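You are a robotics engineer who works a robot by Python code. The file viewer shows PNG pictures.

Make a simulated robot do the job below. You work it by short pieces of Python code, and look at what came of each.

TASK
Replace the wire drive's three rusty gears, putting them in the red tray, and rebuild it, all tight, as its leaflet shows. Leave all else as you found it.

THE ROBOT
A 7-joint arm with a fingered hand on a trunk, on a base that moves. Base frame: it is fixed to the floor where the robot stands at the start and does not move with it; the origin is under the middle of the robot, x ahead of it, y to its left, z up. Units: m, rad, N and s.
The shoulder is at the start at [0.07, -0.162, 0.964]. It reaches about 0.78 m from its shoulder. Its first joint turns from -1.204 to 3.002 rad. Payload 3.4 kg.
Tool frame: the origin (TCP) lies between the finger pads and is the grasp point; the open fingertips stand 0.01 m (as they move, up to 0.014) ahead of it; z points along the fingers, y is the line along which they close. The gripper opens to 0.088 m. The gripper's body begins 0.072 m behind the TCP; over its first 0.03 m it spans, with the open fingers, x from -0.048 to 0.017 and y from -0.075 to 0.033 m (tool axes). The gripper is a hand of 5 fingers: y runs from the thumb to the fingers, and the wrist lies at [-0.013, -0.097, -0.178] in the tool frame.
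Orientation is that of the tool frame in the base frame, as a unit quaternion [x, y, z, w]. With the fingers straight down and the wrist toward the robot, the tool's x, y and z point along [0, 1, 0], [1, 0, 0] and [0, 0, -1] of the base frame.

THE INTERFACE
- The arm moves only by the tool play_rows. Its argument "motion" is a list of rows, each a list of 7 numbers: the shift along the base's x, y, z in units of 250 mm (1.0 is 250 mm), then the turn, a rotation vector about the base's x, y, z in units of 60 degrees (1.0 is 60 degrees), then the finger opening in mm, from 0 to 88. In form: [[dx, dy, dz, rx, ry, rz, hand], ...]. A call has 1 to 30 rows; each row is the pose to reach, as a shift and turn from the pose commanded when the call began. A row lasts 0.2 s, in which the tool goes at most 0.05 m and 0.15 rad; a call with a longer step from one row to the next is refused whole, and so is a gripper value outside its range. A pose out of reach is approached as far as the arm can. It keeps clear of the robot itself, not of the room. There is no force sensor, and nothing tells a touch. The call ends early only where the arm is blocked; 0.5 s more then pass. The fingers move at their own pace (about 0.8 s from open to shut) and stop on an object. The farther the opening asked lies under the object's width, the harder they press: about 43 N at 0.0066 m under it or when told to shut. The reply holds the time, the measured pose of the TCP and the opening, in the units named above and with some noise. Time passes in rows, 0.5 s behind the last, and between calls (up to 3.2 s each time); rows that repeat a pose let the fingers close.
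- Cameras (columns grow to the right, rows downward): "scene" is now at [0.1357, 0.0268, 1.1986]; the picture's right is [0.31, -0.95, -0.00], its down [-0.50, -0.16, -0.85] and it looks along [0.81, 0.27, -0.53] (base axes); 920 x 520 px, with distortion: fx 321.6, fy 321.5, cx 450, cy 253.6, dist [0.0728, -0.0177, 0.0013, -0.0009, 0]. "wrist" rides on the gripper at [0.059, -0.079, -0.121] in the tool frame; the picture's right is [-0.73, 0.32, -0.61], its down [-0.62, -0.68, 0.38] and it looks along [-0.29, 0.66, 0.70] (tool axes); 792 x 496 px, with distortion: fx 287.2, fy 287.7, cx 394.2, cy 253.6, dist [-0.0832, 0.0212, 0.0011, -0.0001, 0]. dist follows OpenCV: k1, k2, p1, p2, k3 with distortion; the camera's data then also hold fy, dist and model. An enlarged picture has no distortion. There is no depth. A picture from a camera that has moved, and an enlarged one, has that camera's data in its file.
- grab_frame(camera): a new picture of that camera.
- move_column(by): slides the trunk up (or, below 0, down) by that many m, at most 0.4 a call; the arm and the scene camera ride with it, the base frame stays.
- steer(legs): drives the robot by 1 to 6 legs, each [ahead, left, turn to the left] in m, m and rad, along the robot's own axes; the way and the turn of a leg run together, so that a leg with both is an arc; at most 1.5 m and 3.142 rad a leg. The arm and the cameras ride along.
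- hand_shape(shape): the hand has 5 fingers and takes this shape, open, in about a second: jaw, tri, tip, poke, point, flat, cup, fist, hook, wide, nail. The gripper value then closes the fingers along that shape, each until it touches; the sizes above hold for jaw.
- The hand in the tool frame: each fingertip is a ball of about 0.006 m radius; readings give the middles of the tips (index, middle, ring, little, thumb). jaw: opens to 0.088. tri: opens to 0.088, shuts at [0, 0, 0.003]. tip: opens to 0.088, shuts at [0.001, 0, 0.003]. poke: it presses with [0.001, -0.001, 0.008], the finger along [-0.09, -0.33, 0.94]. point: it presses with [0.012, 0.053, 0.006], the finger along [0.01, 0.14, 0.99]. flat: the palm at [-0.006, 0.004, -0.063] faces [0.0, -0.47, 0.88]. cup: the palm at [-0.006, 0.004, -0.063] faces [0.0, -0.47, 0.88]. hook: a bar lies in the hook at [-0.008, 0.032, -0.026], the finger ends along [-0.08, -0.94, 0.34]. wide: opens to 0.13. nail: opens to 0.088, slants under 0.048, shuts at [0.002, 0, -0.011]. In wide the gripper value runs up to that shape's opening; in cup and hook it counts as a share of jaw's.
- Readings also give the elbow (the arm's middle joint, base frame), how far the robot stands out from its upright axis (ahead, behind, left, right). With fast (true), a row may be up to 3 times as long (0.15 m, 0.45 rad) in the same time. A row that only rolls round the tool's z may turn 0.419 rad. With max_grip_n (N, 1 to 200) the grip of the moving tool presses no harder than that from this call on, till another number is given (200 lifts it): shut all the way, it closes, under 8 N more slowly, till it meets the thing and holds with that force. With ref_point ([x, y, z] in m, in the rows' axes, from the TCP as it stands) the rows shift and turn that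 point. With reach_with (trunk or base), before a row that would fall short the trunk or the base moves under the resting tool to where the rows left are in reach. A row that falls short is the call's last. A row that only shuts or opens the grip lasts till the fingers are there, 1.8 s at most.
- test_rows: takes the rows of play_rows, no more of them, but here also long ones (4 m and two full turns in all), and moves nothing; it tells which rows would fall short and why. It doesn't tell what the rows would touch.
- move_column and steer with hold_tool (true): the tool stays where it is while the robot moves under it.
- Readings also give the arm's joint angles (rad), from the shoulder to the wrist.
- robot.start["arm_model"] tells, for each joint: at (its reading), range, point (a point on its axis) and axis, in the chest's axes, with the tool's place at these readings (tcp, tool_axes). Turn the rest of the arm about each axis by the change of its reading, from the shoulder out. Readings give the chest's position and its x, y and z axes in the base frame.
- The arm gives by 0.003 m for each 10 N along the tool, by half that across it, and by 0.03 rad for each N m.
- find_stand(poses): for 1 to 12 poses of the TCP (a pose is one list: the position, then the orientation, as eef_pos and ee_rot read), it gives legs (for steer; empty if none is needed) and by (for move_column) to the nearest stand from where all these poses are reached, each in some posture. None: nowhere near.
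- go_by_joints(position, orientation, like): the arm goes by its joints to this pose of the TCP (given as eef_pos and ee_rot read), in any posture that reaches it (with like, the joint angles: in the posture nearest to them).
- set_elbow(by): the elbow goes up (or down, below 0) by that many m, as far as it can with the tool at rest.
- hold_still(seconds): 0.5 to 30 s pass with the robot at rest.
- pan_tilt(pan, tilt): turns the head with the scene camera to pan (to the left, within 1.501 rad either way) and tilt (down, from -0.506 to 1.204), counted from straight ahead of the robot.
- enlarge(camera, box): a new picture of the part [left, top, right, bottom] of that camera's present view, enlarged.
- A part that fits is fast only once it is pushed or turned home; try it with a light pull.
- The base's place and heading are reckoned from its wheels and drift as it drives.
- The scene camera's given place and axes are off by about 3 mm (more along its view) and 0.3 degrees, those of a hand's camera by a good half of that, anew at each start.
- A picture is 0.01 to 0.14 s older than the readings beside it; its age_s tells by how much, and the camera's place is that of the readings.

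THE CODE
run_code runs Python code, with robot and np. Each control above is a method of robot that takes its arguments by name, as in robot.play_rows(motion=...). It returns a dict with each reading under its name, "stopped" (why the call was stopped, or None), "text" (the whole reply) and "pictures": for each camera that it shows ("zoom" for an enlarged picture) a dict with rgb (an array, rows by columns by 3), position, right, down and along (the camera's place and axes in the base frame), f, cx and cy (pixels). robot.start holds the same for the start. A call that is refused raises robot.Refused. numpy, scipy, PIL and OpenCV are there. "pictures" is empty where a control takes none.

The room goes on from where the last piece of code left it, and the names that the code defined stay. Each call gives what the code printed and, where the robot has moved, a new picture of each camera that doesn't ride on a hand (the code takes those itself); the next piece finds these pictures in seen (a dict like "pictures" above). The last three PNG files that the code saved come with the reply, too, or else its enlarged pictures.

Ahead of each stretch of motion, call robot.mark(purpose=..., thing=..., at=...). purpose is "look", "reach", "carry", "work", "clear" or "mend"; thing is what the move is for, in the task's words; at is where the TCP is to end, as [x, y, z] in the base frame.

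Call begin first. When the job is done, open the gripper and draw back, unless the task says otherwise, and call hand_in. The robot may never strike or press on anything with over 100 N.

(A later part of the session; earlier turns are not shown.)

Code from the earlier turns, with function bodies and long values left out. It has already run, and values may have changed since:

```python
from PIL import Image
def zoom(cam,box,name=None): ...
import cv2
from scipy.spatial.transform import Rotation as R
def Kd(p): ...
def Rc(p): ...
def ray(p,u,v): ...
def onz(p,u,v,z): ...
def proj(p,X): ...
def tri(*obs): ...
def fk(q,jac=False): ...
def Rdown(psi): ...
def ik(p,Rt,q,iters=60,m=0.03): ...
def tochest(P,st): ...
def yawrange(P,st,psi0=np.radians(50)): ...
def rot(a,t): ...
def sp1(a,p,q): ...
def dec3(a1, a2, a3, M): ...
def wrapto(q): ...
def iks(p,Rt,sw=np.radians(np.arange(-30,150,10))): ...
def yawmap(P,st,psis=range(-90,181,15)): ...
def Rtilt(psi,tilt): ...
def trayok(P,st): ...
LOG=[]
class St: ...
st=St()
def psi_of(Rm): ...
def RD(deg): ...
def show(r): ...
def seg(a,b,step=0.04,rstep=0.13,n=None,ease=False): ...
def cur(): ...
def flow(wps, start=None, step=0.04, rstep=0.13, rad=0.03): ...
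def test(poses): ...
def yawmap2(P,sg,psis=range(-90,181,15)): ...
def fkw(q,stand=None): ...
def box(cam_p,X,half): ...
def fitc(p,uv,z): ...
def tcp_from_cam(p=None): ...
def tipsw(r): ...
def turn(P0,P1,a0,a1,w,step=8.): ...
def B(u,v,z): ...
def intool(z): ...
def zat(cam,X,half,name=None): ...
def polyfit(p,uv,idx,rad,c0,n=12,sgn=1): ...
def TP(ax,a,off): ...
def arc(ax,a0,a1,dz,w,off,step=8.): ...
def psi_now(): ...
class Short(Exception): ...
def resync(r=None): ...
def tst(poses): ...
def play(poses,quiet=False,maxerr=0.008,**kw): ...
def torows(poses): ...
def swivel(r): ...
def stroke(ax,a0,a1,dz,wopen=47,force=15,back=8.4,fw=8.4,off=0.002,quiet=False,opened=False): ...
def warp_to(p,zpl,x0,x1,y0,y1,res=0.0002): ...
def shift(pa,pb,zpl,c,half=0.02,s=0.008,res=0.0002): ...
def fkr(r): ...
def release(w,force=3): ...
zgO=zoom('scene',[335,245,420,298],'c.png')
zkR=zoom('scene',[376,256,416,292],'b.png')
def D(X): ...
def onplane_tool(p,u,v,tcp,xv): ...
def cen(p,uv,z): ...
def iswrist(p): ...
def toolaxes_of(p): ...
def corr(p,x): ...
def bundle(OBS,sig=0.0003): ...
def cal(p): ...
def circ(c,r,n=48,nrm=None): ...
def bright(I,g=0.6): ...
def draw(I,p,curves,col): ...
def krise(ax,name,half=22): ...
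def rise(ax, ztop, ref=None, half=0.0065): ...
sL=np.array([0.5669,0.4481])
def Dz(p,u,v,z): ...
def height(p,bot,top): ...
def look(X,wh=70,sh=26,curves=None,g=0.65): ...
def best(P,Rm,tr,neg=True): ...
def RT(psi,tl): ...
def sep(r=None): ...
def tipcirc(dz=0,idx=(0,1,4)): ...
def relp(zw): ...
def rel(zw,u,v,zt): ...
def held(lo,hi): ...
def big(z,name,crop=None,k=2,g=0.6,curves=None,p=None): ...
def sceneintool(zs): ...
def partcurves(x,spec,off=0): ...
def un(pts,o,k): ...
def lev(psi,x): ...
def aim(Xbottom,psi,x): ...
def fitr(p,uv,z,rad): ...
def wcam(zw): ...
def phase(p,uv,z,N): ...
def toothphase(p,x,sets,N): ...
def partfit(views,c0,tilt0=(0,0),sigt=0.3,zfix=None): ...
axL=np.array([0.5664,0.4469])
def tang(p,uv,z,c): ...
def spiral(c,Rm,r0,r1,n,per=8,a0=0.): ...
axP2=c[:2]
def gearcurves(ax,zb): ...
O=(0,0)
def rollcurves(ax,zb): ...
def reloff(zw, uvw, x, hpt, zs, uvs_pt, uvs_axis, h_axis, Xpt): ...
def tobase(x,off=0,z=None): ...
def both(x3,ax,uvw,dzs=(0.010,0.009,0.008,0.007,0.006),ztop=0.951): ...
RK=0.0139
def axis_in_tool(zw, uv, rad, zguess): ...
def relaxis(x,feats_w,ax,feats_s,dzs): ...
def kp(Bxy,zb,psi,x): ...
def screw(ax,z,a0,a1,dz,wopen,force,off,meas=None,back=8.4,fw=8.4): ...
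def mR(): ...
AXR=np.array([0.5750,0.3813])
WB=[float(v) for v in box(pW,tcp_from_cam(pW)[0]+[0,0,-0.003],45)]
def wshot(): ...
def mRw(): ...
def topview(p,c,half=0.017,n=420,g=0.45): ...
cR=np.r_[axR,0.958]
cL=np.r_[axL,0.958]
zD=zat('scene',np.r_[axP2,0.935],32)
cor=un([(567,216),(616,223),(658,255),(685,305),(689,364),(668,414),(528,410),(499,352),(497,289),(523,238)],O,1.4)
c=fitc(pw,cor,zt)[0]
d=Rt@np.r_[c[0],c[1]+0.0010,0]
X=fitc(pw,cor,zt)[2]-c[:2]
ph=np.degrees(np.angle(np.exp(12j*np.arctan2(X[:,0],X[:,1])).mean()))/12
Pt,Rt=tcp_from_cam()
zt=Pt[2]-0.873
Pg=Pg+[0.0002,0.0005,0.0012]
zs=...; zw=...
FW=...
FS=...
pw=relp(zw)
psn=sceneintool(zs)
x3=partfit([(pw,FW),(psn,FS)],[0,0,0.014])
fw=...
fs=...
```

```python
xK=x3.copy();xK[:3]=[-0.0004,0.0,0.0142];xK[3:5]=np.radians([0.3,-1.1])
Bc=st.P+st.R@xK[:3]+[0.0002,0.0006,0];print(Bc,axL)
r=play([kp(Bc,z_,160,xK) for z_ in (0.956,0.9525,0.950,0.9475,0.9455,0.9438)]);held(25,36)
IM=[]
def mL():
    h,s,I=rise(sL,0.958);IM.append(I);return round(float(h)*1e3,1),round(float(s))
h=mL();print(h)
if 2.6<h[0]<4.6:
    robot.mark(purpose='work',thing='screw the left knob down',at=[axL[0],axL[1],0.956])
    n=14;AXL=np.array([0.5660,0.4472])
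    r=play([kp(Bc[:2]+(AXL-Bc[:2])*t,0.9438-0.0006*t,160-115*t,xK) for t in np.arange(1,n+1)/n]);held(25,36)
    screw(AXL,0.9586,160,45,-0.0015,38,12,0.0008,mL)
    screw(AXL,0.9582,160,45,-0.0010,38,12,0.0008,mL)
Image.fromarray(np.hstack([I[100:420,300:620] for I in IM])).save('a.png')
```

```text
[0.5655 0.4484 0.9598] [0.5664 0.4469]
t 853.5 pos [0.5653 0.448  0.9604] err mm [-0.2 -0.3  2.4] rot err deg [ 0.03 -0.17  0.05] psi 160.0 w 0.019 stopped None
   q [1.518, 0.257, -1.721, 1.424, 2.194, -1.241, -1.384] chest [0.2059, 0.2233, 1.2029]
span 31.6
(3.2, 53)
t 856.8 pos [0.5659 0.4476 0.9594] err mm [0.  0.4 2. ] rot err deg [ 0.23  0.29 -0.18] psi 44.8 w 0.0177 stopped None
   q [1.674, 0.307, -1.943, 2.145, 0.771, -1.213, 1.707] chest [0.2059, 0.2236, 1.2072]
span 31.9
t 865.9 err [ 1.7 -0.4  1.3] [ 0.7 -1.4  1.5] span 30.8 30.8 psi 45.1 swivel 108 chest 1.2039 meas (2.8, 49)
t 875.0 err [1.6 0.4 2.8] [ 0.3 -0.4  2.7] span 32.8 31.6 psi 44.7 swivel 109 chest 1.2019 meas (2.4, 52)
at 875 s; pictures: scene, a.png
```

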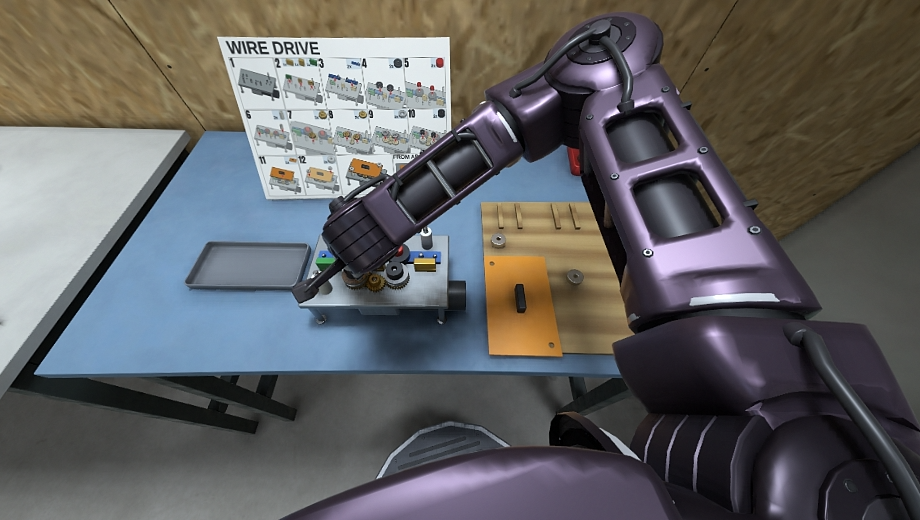

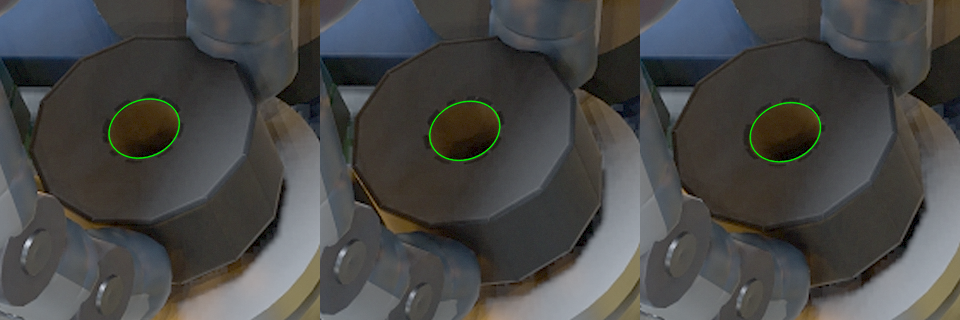

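```python
TV=[]
def mL2():
    h,s,I=rise(sL,0.958);z=zat('scene',np.r_[axL,0.956],16);TV.append(topview(z,np.r_[axL,0.9584+h],n=400));return round(float(h)*1e3,1),round(float(s))
for k in (3,4,5,6,7,8):
    screw(AXL,0.9582-0.0004*k,160,45,-0.0005,38,12,0.0008,mL2)
Image.fromarray(np.vstack([np.hstack(TV[:3]),np.hstack(TV[3:6]),np.hstack([topview(zgO,cL,n=400),topview(zkR,cR,n=400),TV[0]*0])])).save('a.png')
```

```text
t 884.0 err [ 0.4  0.5 -0.6] [ 1.7 -0.9  0.4] span 32.8 30.3 psi 44.6 swivel 109 chest 1.2001 meas (2.2, 51)
t 892.9 err [0.6 1.  2.2] [ 0.5 -1.4  0.9] span 33.8 31.5 psi 45.1 swivel 111 chest 1.1943 meas (2.0, 49)
t 901.7 err [-0.   0.9  1.3] [0.7 0.6 1.4] span 32.3 30.2 psi 44.7 swivel 110 chest 1.1951 meas (1.4, 46)
t 911.0 err [-0.2  0.4  0.9] [ 0.7 -0.6  1.1] span 32.6 31.1 psi 44.7 swivel 113 chest 1.192 meas (1.2, 46)
t 920.2 err [0.1 0.6 2.2] [ 0.3 -0.9  2.7] span 32.6 31.2 psi 45.0 swivel 113 chest 1.1929 meas (0.6, 45)
t 929.0 err [-0.2  2.4  1.1] [ 0.3 -2.2  1.5] span 34.0 32.6 psi 45.2 swivel 107 chest 1.2018 meas (0.4, 45)
at 929 s; pictures: scene, a.png
```

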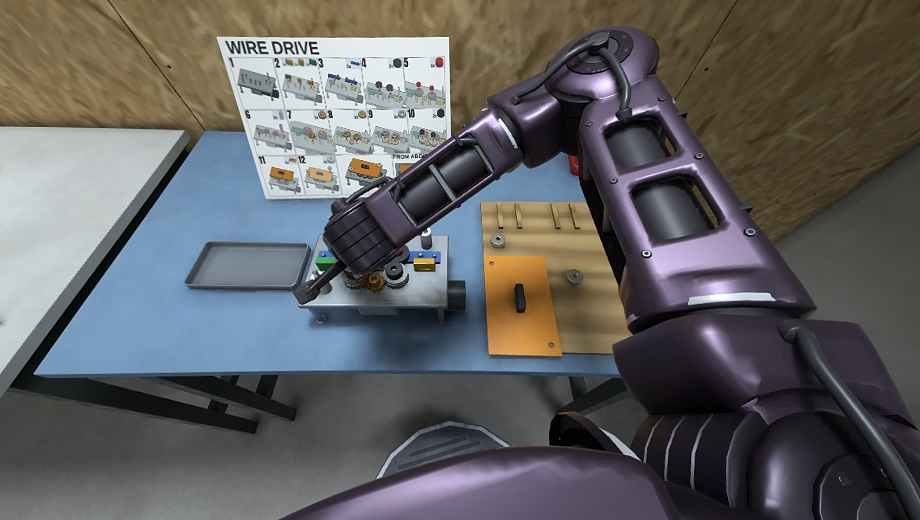

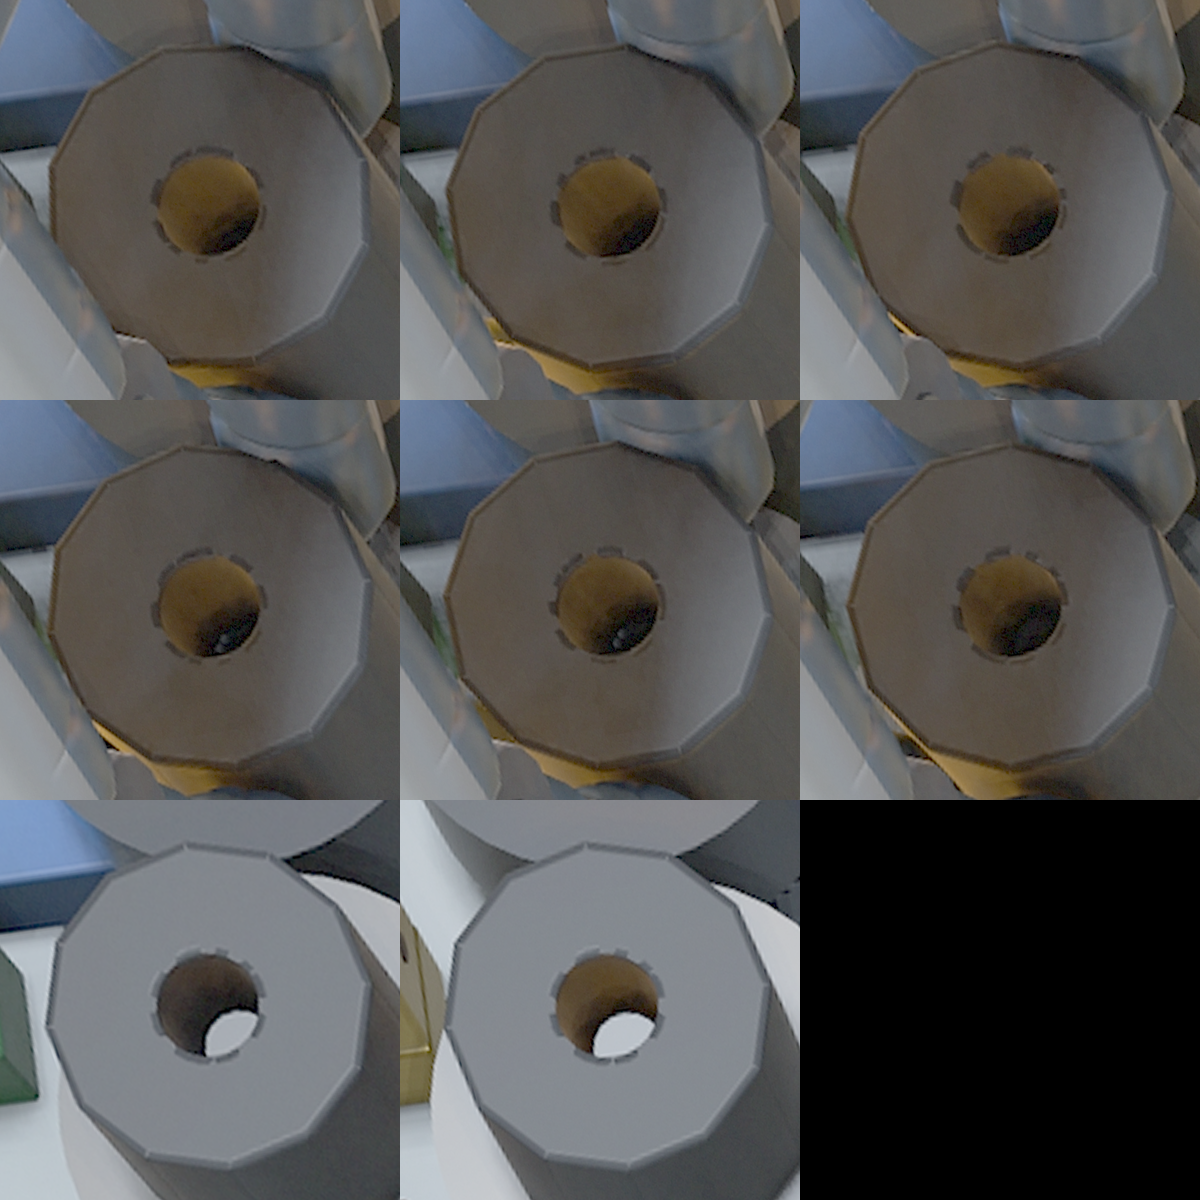

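```python
TV=[];WI=[]
def mL3():
    wshot();return mL2()
screw(AXL,0.9548,160,45,-0.0004,38,15,0.0008,mL3);wshot()
Image.fromarray(np.hstack(WI[:2])).resize((1260,630),Image.LANCZOS).save('b.png')
Image.fromarray(np.hstack([TV[0],topview(zgO,cL,n=400)])).save('a.png')
```

```text
t 937.8 err [ 0.4  0.2 -0.4] [-0.6  0.6  1.8] span 33.8 32.3 psi 44.7 swivel 107 chest 1.2012 meas (-0.2, 45)
at 938 s; pictures: scene, b.png, a.png
```

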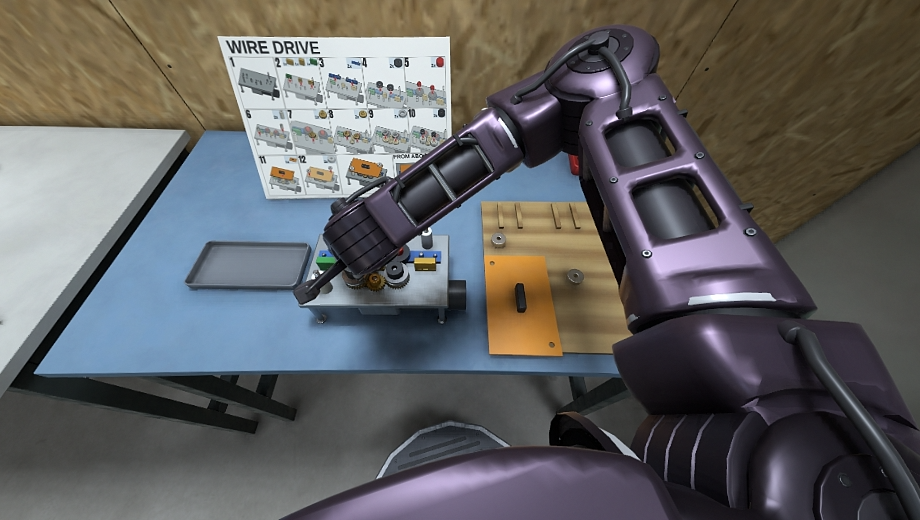

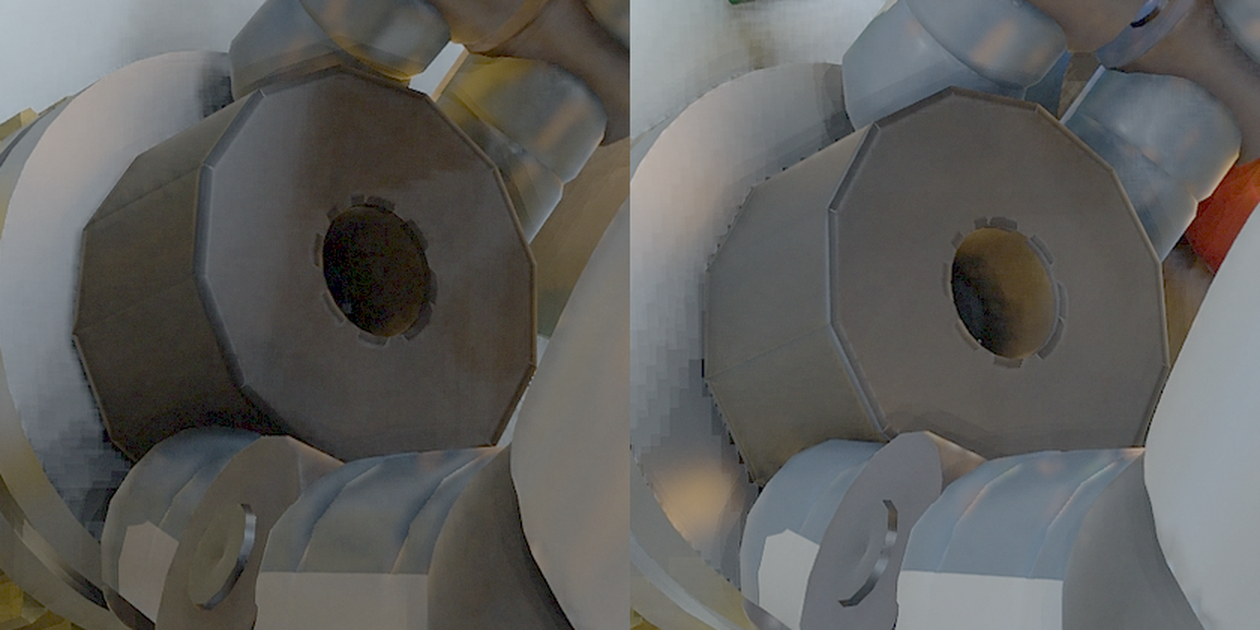

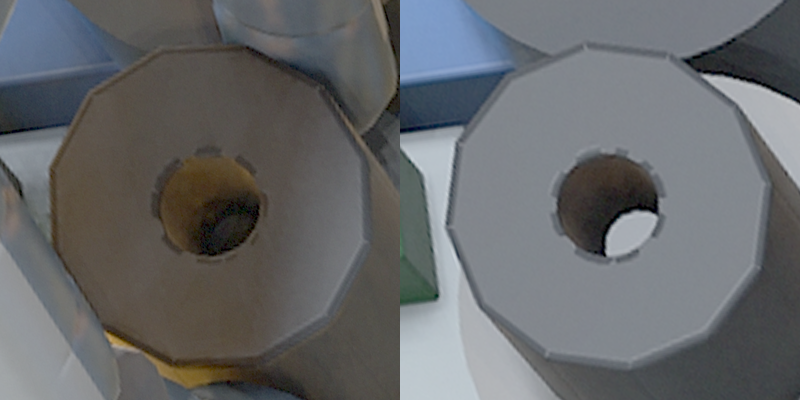

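```python
TV=[];WI=[]
screw(AXL,0.9545,160,45,-0.0004,38,15,0.0008,mL3);wshot();print(st.last['fingertips'])
Image.fromarray(np.hstack(WI[:2])).resize((1260,630),Image.LANCZOS).save('b.png')
zwk=zoom('wrist',WB);zwk['tcp']=tcp_from_cam()
Image.fromarray(np.hstack([TV[0],topview(zwk,cL,n=400),topview(zgO,cL,n=400)])).save('a.png')
```

```text
t 946.6 err [2.1 0.  0.1] [ 6.2 -0.8  0.8] span 31.7 16.4 psi 44.8 swivel 108 chest 1.2096 meas (-0.8, 44)
[[0.008, 0.0117, 0.0034], [-0.008, 0.0072, 0.0021], [-0.0214, -0.0039, -0.0549], [-0.0307, -0.0052, -0.0596], [-0.0121, -0.007, -0.0018]]
at 947 s; pictures: scene, b.png, a.png
```

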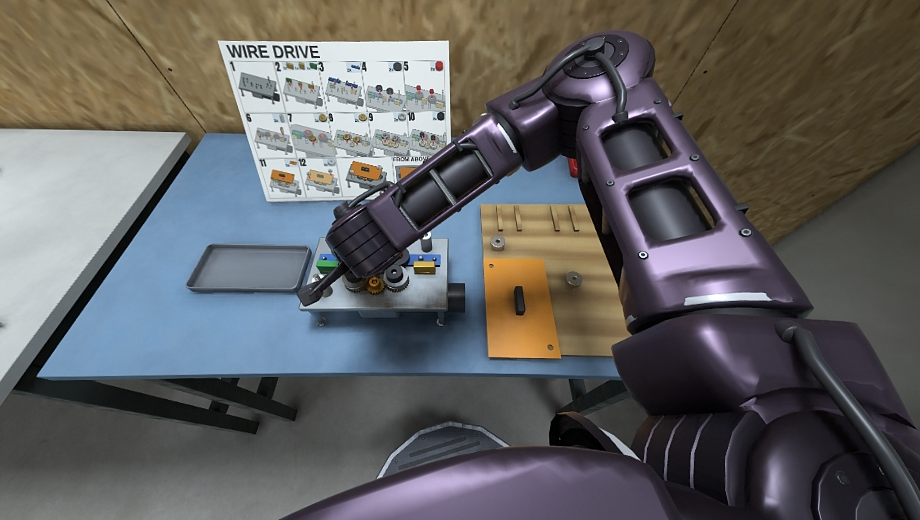

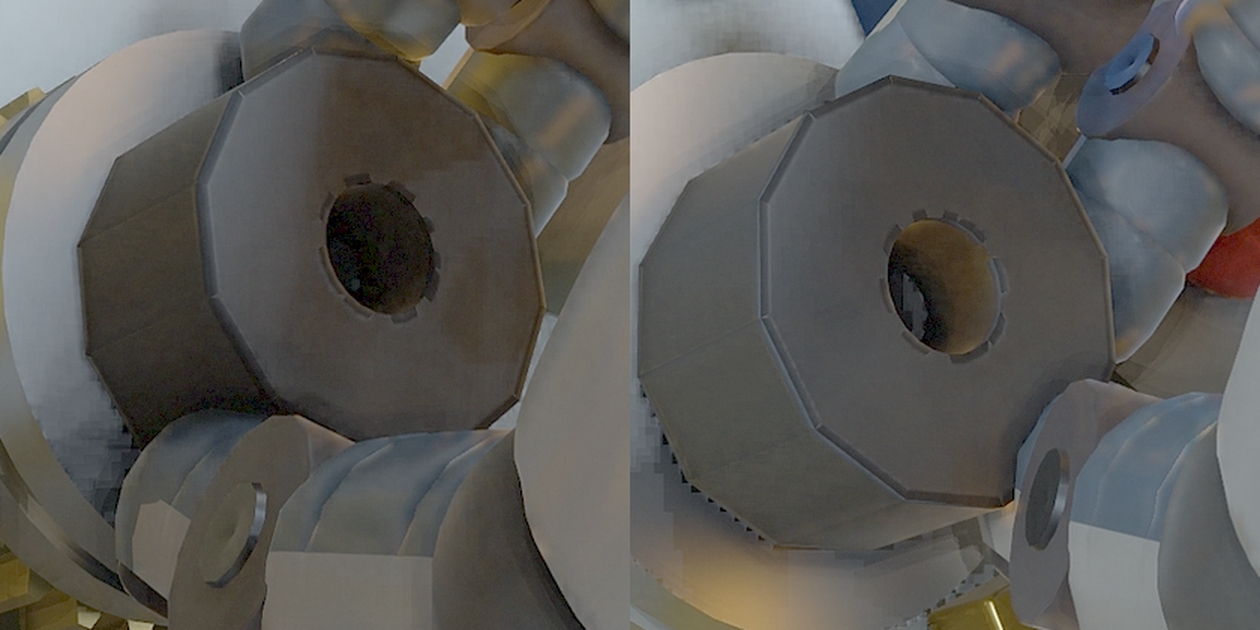

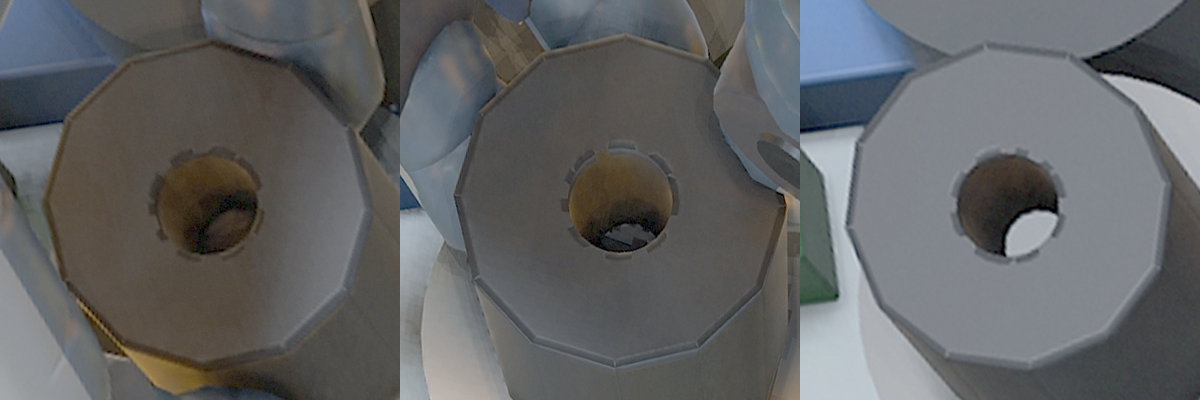

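```python
robot.mark(purpose='work',thing='tighten the left knob',at=[axL[0],axL[1],0.955])
def cornerphase(I,r0=0.0125,r1=0.0150,half=0.017):
    # angle (deg, anticlockwise from base x, mod 30) of a 12-gon's corners in a top view
    g=cv2.GaussianBlur(I.astype(np.float32).mean(2),(0,0),1.3);gx=cv2.Sobel(g,-1,1,0);gy=cv2.Sobel(g,-1,0,1);n=I.shape[0]
    yy,xx=np.mgrid[:n,:n];X=(n/2-0.5-yy)*2*half/n;Y=(n/2-0.5-xx)*2*half/n;rr=np.hypot(X,Y)
    a=np.arctan2(-gx,-gy);m=np.hypot(gx,gy);al=np.abs(np.sin(a-np.arctan2(Y,X)))<0.36
    k=(rr>r0)&(rr<r1)&al;s=(np.minimum(m[k],25)**2*np.exp(12j*a[k])).sum()
    return round(float((np.degrees(np.angle(s))/12+15+15)%30-15),1),round(float(abs(s)/(np.minimum(m[k],25)**2).sum()),2)
TV=[]
def mT(c=None):
    c=cL if c is None else c;z=zat('scene',c-[0,0,0.002],16);TV.append(topview(z,c,n=400));return cornerphase(TV[-1])
print('orig',cornerphase(topview(zgO,cL,n=400)),cornerphase(topview(zkR,cR,n=400)))
r=screw(AXL,0.9540,133,103,0,38,43,0.0008,mT,fw=6);show(r);print(r['fingertips'],mT())
r=play(arc(np.r_[AXL,0.9540],103,93,0,0,0.0008,5));print(r['fingertips'],mT())
Image.fromarray(np.hstack(TV)).save('a.png')
```

```text
orig (7.5, 0.45) (7.7, 0.56)
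t 952.8 err [1.7 0.8 0.2] [-1.4  1.5  0.7] span 31.8 28.2 psi 103.3 swivel 128 chest 1.2103 meas (-1.8, 0.28)
t 952.8 pos [0.5644 0.4495 0.9547] err mm [-1.4  1.5  0.7] rot err deg [0.3  0.38 0.33] psi 103.3 w 0.0107 stopped None
   q [1.906, 0.3, -2.288, 1.913, 1.63, -0.25, 0.115] chest [0.2059, 0.2243, 1.2103]
[[0.008, 0.0109, 0.0018], [-0.0072, 0.0132, 0.0024], [-0.021, -0.0043, -0.0552], [-0.031, -0.0049, -0.0594], [-0.0095, -0.0161, 0.001]] (-2.1, 0.26)
t 953.6 pos [0.5659 0.4493 0.9544] err mm [-0.1  1.3  0.4] rot err deg [0.1  0.58 0.09] psi 93.1 w 0.0106 stopped None
   q [1.843, 0.351, -2.194, 1.976, 1.159, -0.401, 0.672] chest [0.2063, 0.2243, 1.2105]
[[0.009, 0.0103, 0.0021], [-0.0076, 0.0118, 0.0036], [-0.021, -0.0043, -0.0552], [-0.0312, -0.0043, -0.0591], [-0.0096, -0.0144, 0.0001]] (-3.9, 0.24)
at 954 s; pictures: scene, a.png
```

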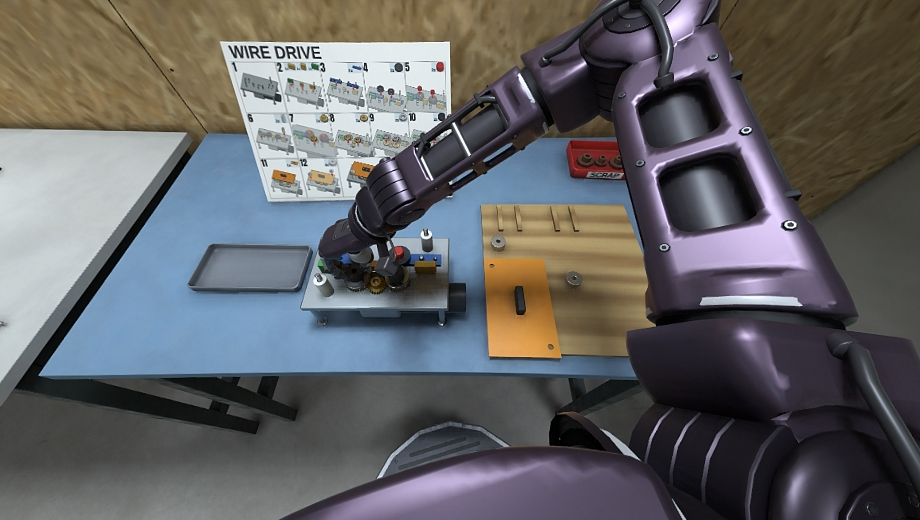

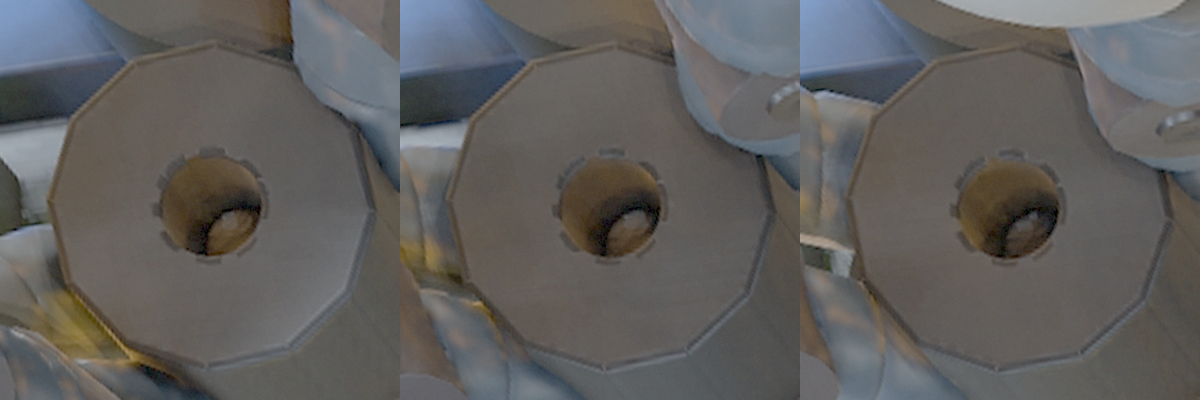

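```python
r=play([(st.P,st.R,38)],quiet=True)
print(mT(),mT(),mT(cR))
Image.fromarray(np.vstack([np.hstack(TV[:3]),np.hstack(TV[3:6])])).save('a.png')
zD2=zat('scene',np.r_[axP2,0.935],32);big(zD2,'b.png',k=1.4,g=0.7)
```

```text
(-2.4, 0.35) (-2.4, 0.35) (7.4, 0.34)
at 955 s; pictures: scene, a.png, b.png
```

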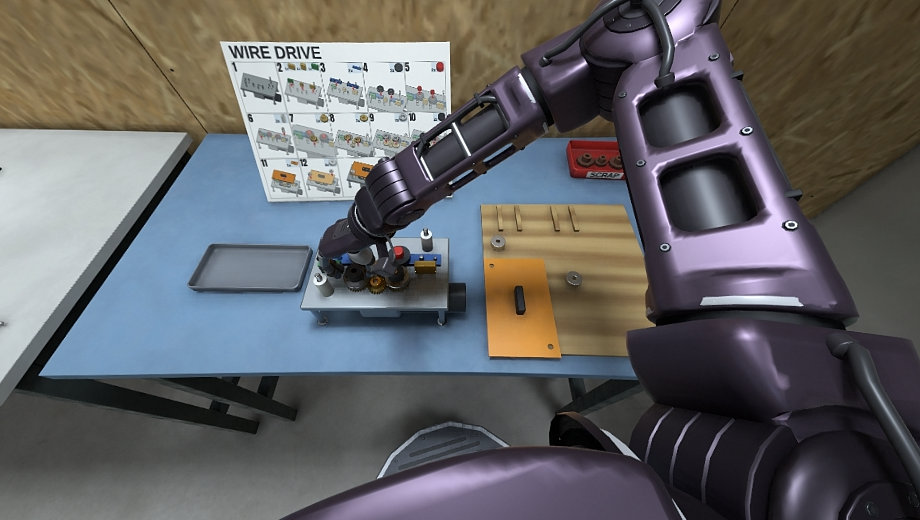

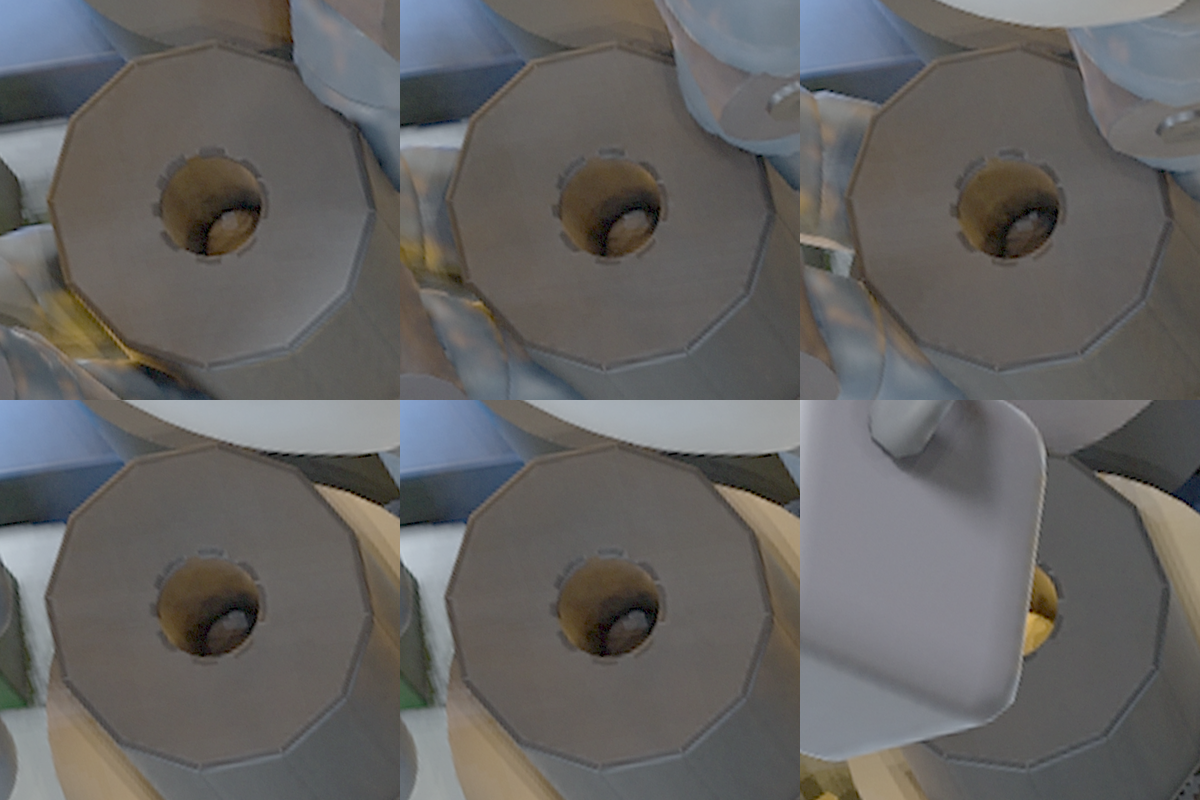

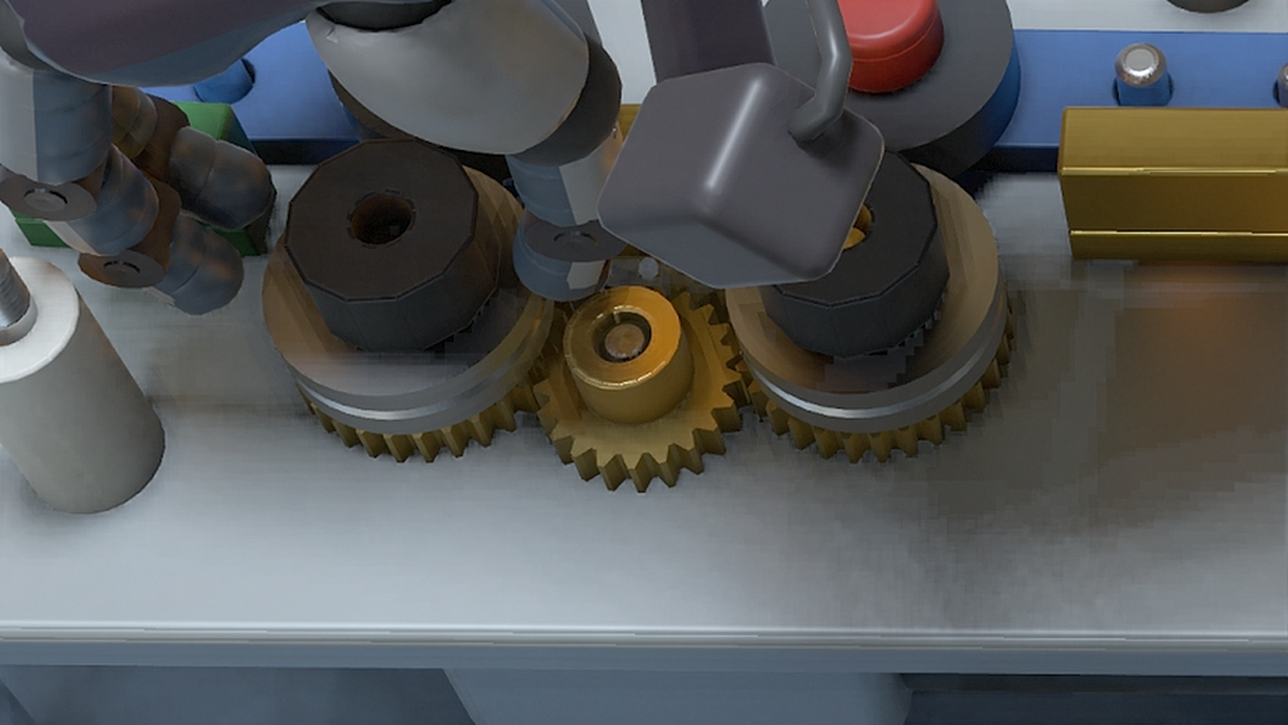

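```python
robot.mark(purpose='reach',thing='right knob',at=[AXR[0],AXR[1],0.954])
Pg=TP(np.r_[AXR,0.9540],142,0.0008)
ps=flow([(st.P+[0,0,0.026],RD(96),38),(Pg+[0,0,0.026],RD(139),38),(Pg+[0,0,0.004],RD(142),38)],step=0.02,rad=0.012)+[(Pg,RD(142),38),(Pg,RD(142),0)]
r=play(ps,max_grip_n=43);held(24,38);TV=[];print(mT(cR))
robot.mark(purpose='work',thing='tighten the right knob',at=list(Pg))
r=play(arc(np.r_[AXR,0.9540],142,116,0,0,0.0008,6));print(r['fingertips'],mT(cR))
r=play(arc(np.r_[AXR,0.9540],116,106,0,0,0.0008,5));print(r['fingertips'],mT(cR))
Image.fromarray(np.hstack(TV[:3])).save('a.png')
```

```text
t 958.9 pos [0.5772 0.3829 0.9544] err mm [2.8 1.1 0.4] rot err deg [ 0.15 -0.05 -0.3 ] psi 141.7 w 0.0162 stopped None
   q [1.602, 0.555, -1.869, 1.773, 2.142, -0.925, -1.136] chest [0.2073, 0.2236, 1.2054]
span 29.6
(7.4, 0.24)
t 960.6 pos [0.5749 0.3824 0.9547] err mm [0.3 0.4 0.7] rot err deg [0.31 0.19 0.02] psi 116.0 w 0.013 stopped None
   q [1.74, 0.616, -2.054, 1.979, 1.887, -0.559, -0.525] chest [0.2055, 0.2222, 1.2043]
[[0.0093, 0.0122, 0.0021], [-0.0076, 0.0144, 0.0021], [-0.0217, -0.0037, -0.0551], [-0.0315, -0.0045, -0.0592], [-0.0109, -0.0133, -0.0003]] (6.6, 0.29)
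t 961.7 pos [0.5745 0.3825 0.9547] err mm [-0.3  0.4  0.7] rot err deg [0.39 0.52 0.44] psi 106.4 w 0.0124 stopped None
   q [1.82, 0.602, -2.162, 2.047, 1.674, -0.431, -0.162] chest [0.205, 0.2226, 1.2043]
[[0.0091, 0.0117, 0.002], [-0.0076, 0.0144, 0.0021], [-0.0217, -0.0037, -0.0551], [-0.0315, -0.0045, -0.0592], [-0.0124, -0.0123, 0.0001]] (-0.6, 0.33)
at 962 s; pictures: scene, a.png
```

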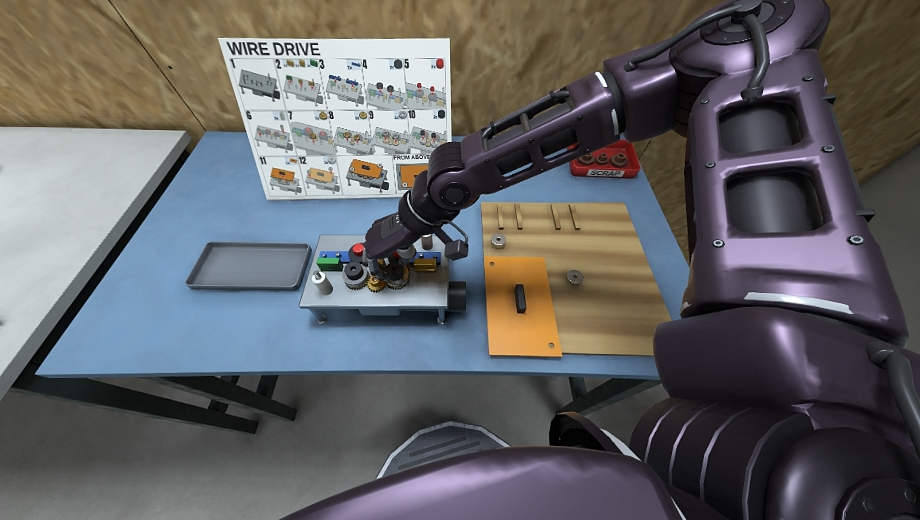

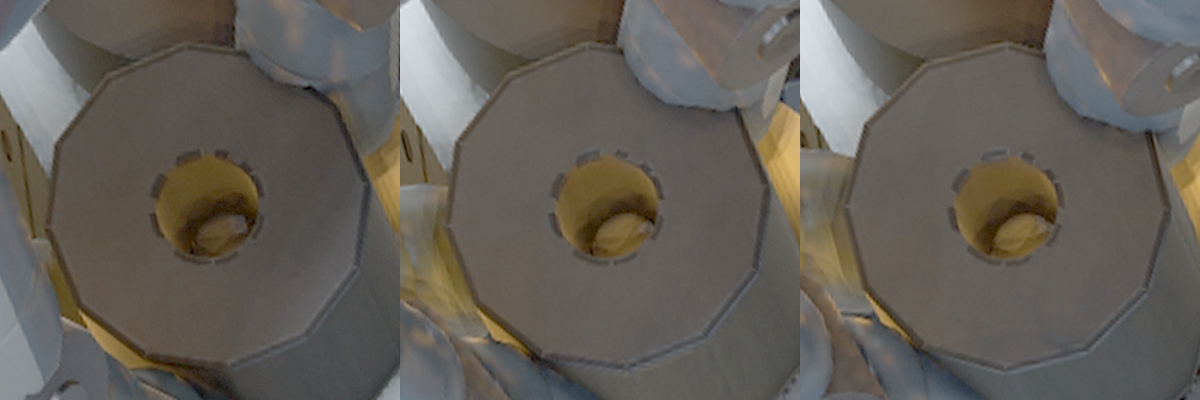

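```python
zD3=zat('scene',np.r_[axP2,0.935],32)
cP=np.r_[axP2,0.9295]
Image.fromarray(np.hstack([topview(z,cP,half=0.022,n=420,g=0.6) for z in (zD,zD2,zD3)])).save('a.png')
big(zD3,'b.png',k=1.4,g=0.7)
for i,(P_,R_,w_,rd) in enumerate(LOG[:101]):
    if i<14 or i in (74,75,99,100):
        e=np.degrees(R.from_matrix(R.from_quat(rd['ee_rot']).as_matrix()@R_.T).as_rotvec());t=np.array(rd['fingertips'])
        print(i,rd['time'],np.round(P_,4),'psi %.0f'%psi_of(R_),w_,np.round(e,2),rd['width'],np.round(t[[0,1,4],:2]*1e3,1).tolist())
```

```text
0 14.5 [0.6533 0.344  0.9815] psi -7 44.0 [-0.01 -0.16 -0.09] 0.0373 [[6.9, 23.1], [-7.3, 24.0], [0.8, -20.8]]
1 16.6 [0.6523 0.3432 0.982 ] psi -7 0 [ 0.09  0.08 -0.01] 0.0188 [[5.5, 15.2], [-9.2, 12.6], [4.6, -18.7]]
2 18.3 [0.6523 0.3432 0.9822] psi 38 0 [0.26 0.   0.21] 0.0165 [[9.6, 12.1], [-8.6, 13.0], [6.3, -16.5]]
3 21.5 [0.6523 0.3432 0.9828] psi 143 0 [ 0.2   0.36 -0.12] 0.02 [[7.5, 14.5], [-6.9, 16.2], [-0.1, -18.3]]
4 27.3 [0.6523 0.3432 0.9828] psi 0 0 [-0.08  0.24 -0.16] 0.0202 [[7.4, 14.8], [-7.9, 15.1], [0.9, -18.8]]
5 31.4 [0.6523 0.3432 0.984 ] psi 143 0 [ 0.15 -0.05  0.19] 0.02 [[7.4, 14.8], [-7.7, 15.8], [-0.6, -17.2]]
6 36.9 [0.6523 0.3432 0.9825] psi -20 0 [0.09 0.07 0.05] 0.0184 [[7.7, 13.3], [-7.0, 13.5], [-0.5, -21.3]]
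7 42.0 [0.6523 0.3432 0.985 ] psi 160 0 [ 0.35  0.1  -0.04] 0.0176 [[6.3, 15.5], [-6.3, 14.2], [0.1, -17.0]]
8 47.6 [0.6523 0.3432 0.9832] psi -20 0 [-0.16  0.03  0.05] 0.0217 [[6.8, 14.2], [-7.0, 13.8], [0.7, -21.1]]
9 52.6 [0.6523 0.3432 0.9862] psi 160 0 [0.6  0.14 0.21] 0.0202 [[6.6, 15.3], [-7.5, 15.4], [0.3, -18.5]]
10 58.4 [0.6523 0.3432 0.9838] psi -20 0 [0.   0.   0.05] 0.0202 [[6.8, 13.7], [-7.8, 14.3], [-1.3, -20.0]]
11 63.5 [0.6523 0.3432 0.9868] psi 160 0 [ 0.4   0.42 -0.11] 0.019 [[7.1, 15.5], [-7.9, 14.8], [-1.6, -18.2]]
12 69.4 [0.6523 0.3432 0.9845] psi -20 0 [ 0.16 -0.03  0.05] 0.0213 [[7.6, 14.0], [-7.0, 15.2], [0.1, -20.2]]
13 74.5 [0.6523 0.3432 0.988 ] psi 160 0 [0.28 0.2  0.21] 0.0176 [[6.5, 15.4], [-8.4, 13.7], [-0.9, -18.3]]
74 314.9 [0.5761 0.3816 0.9555] psi 45 0 [ 0.15  0.06 -0.18] 0.0212 [[7.0, 12.3], [-6.6, 14.3], [0.8, -18.0]]
75 319.3 [0.5742 0.3812 0.956 ] psi 160 0 [-0.12 -0.23 -0.36] 0.0173 [[8.0, 12.1], [-8.0, 13.1], [0.8, -18.0]]
99 413.1 [0.5673 0.4472 0.9552] psi 45 0 [-0.04 -0.11 -0.13] 0.0171 [[7.7, 11.3], [-7.4, 12.0], [1.2, -19.5]]
100 416.5 [0.5654 0.4468 0.9557] psi 160 0 [ 0.4   0.42 -0.2 ] 0.0165 [[7.6, 10.6], [-5.6, 11.6], [2.0, -19.2]]
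at 962 s; pictures: a.png, b.png
```

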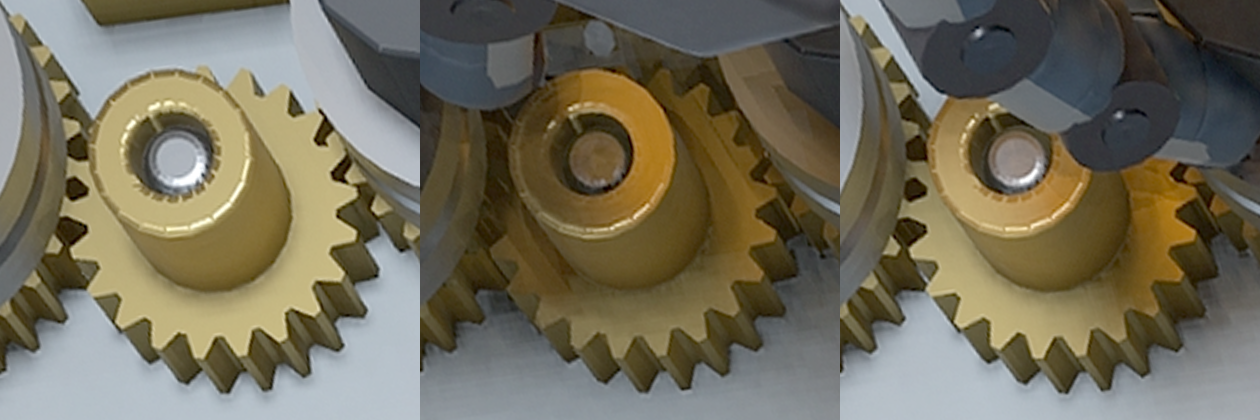

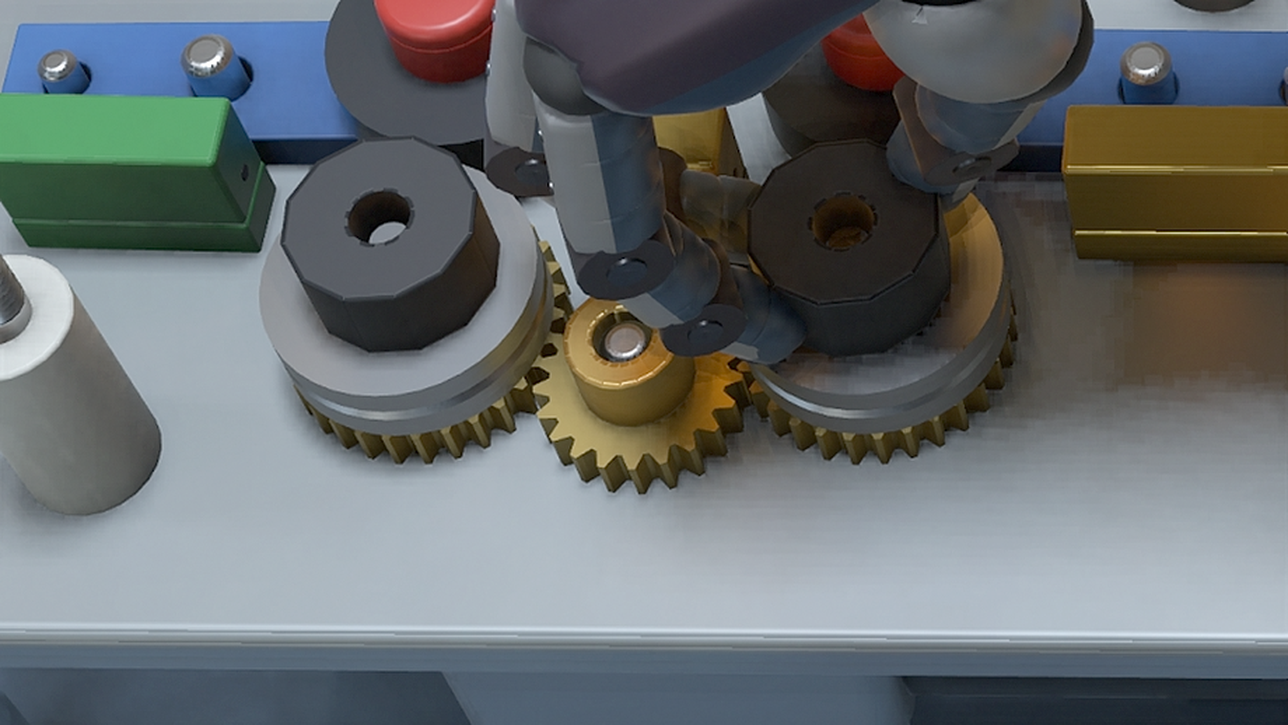

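```python
def xt(a): return np.array([-np.sin(np.radians(a)),np.cos(np.radians(a)),0])
def tarc(ax,a0,a1,l0,l1,off=0.0008,step=5.):
    n=max(1,int(np.ceil(abs(a1-a0)/step-1e-6)))
    return [(TP(ax,a0+(a1-a0)*t,off)-(l0+(l1-l0)*t)*xt(a0+(a1-a0)*t),RD(a0+(a1-a0)*t),0) for t in np.arange(1,n+1)/n]
TV=[]
A3=np.r_[AXR,0.9540]
r=play(tarc(A3,106,98,0,0.002,step=4));print(np.round(np.array(r['fingertips'])[[0,1,4],:2]*1e3,1).tolist(),mT(cR))
r=play(tarc(A3,98,88,0.002,0.002));print(np.round(np.array(r['fingertips'])[[0,1,4],:2]*1e3,1).tolist(),mT(cR))
Image.fromarray(np.hstack(TV[:3])).save('a.png')
```

```text
t 962.6 pos [0.5753 0.3825 0.9544] err mm [-1.6  0.1  0.4] rot err deg [0.42 0.6  0.49] psi 98.5 w 0.0124 stopped None
   q [1.812, 0.609, -2.168, 2.094, 1.367, -0.433, 0.236] chest [0.2049, 0.2246, 1.2078]
[[9.9, 10.6], [-9.1, 13.3], [-12.0, -11.3]] (-4.4, 0.31)
t 963.3 pos [0.5748 0.3827 0.9543] err mm [-2.2  0.7  0.3] rot err deg [0.59 0.79 0.97] psi 89.0 w 0.0124 stopped None
   q [1.74, 0.648, -2.08, 2.157, 1.079, -0.562, 0.609] chest [0.2044, 0.2248, 1.2077]
[[9.0, 10.8], [-9.1, 13.3], [-14.0, -10.0]] (-8.4, 0.32)
at 963 s; pictures: scene, a.png
```

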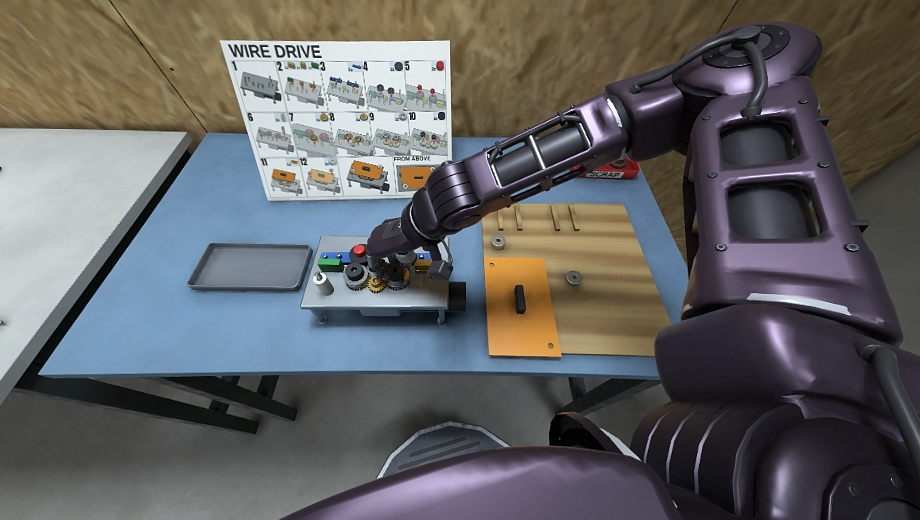

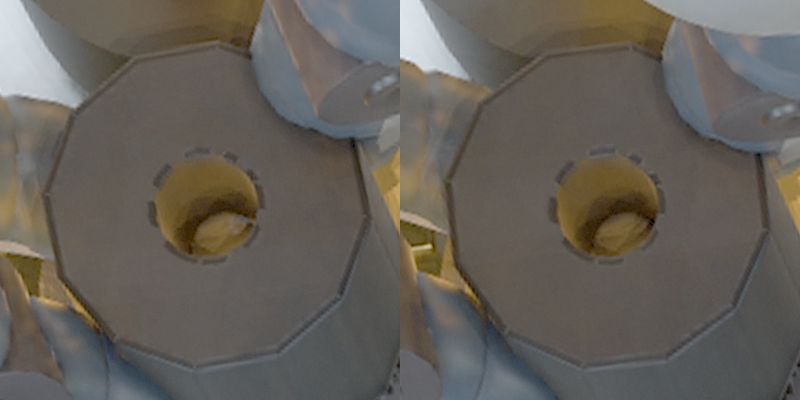

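```python
robot.mark(purpose='clear',thing='right knob',at=[0.575,0.382,0.98])
r=play(tarc(A3,88,100,0.002,0,step=6)+[(TP(A3,100,0.0008),RD(100),38)],quiet=True)
TV=[];print('right released',mT(cR))
robot.mark(purpose='reach',thing='left knob',at=[AXL[0],AXL[1],0.954])
A3=np.r_[AXL,0.9540];Pg=TP(A3,133,0.0008)
ps=flow([(st.P+[0,0,0.026],RD(103),38),(Pg+[0,0,0.026],RD(130),38),(Pg+[0,0,0.004],RD(133),38)],step=0.02,rad=0.012)+[(Pg,RD(133),38),(Pg,RD(133),0)]
r=play(ps,max_grip_n=43);held(24,38);print(mT(cL))
robot.mark(purpose='work',thing='tighten the left knob',at=list(Pg))
ft=lambda r:np.round(np.array(r['fingertips'])[[0,1,4],:2]*1e3,1).tolist()
r=play(tarc(A3,133,108,0,0.002,step=6));print(ft(r),mT(cL))
r=play(tarc(A3,108,96,0.002,0.0025,step=6));print(ft(r),mT(cL))
Image.fromarray(np.vstack([np.hstack(TV[:2]),np.hstack(TV[2:4])])).save('a.png')
```

```text
right released (-8.1, 0.41)
t 968.0 pos [0.5687 0.449  0.9534] err mm [ 3.2  1.2 -0.6] rot err deg [-0.15  0.06 -0.29] psi 132.7 w 0.0171 stopped None
   q [1.58, 0.386, -1.843, 1.665, 2.061, -0.827, -0.895] chest [0.2067, 0.2238, 1.2078]
span 28.7
(-2.6, 0.29)
t 969.5 pos [0.5665 0.4483 0.9547] err mm [-1.2 -0.3  0.7] rot err deg [0.15 0.49 0.17] psi 108.2 w 0.0107 stopped None
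   q [1.775, 0.386, -2.107, 1.869, 1.752, -0.436, -0.166] chest [0.2052, 0.2245, 1.2078]
[[9.1, 11.4], [-7.0, 12.3], [-6.7, -13.9]] (-3.5, 0.26)
t 970.5 pos [0.5674 0.4496 0.9544] err mm [-1.   1.3  0.4] rot err deg [0.1  0.35 0.42] psi 96.4 w 0.0101 stopped None
   q [1.841, 0.36, -2.183, 1.953, 1.306, -0.387, 0.478] chest [0.206, 0.2248, 1.2061]
[[8.6, 11.0], [-8.1, 11.4], [-10.1, -13.0]] (-4.5, 0.26)
at 970 s; pictures: scene, a.png
```

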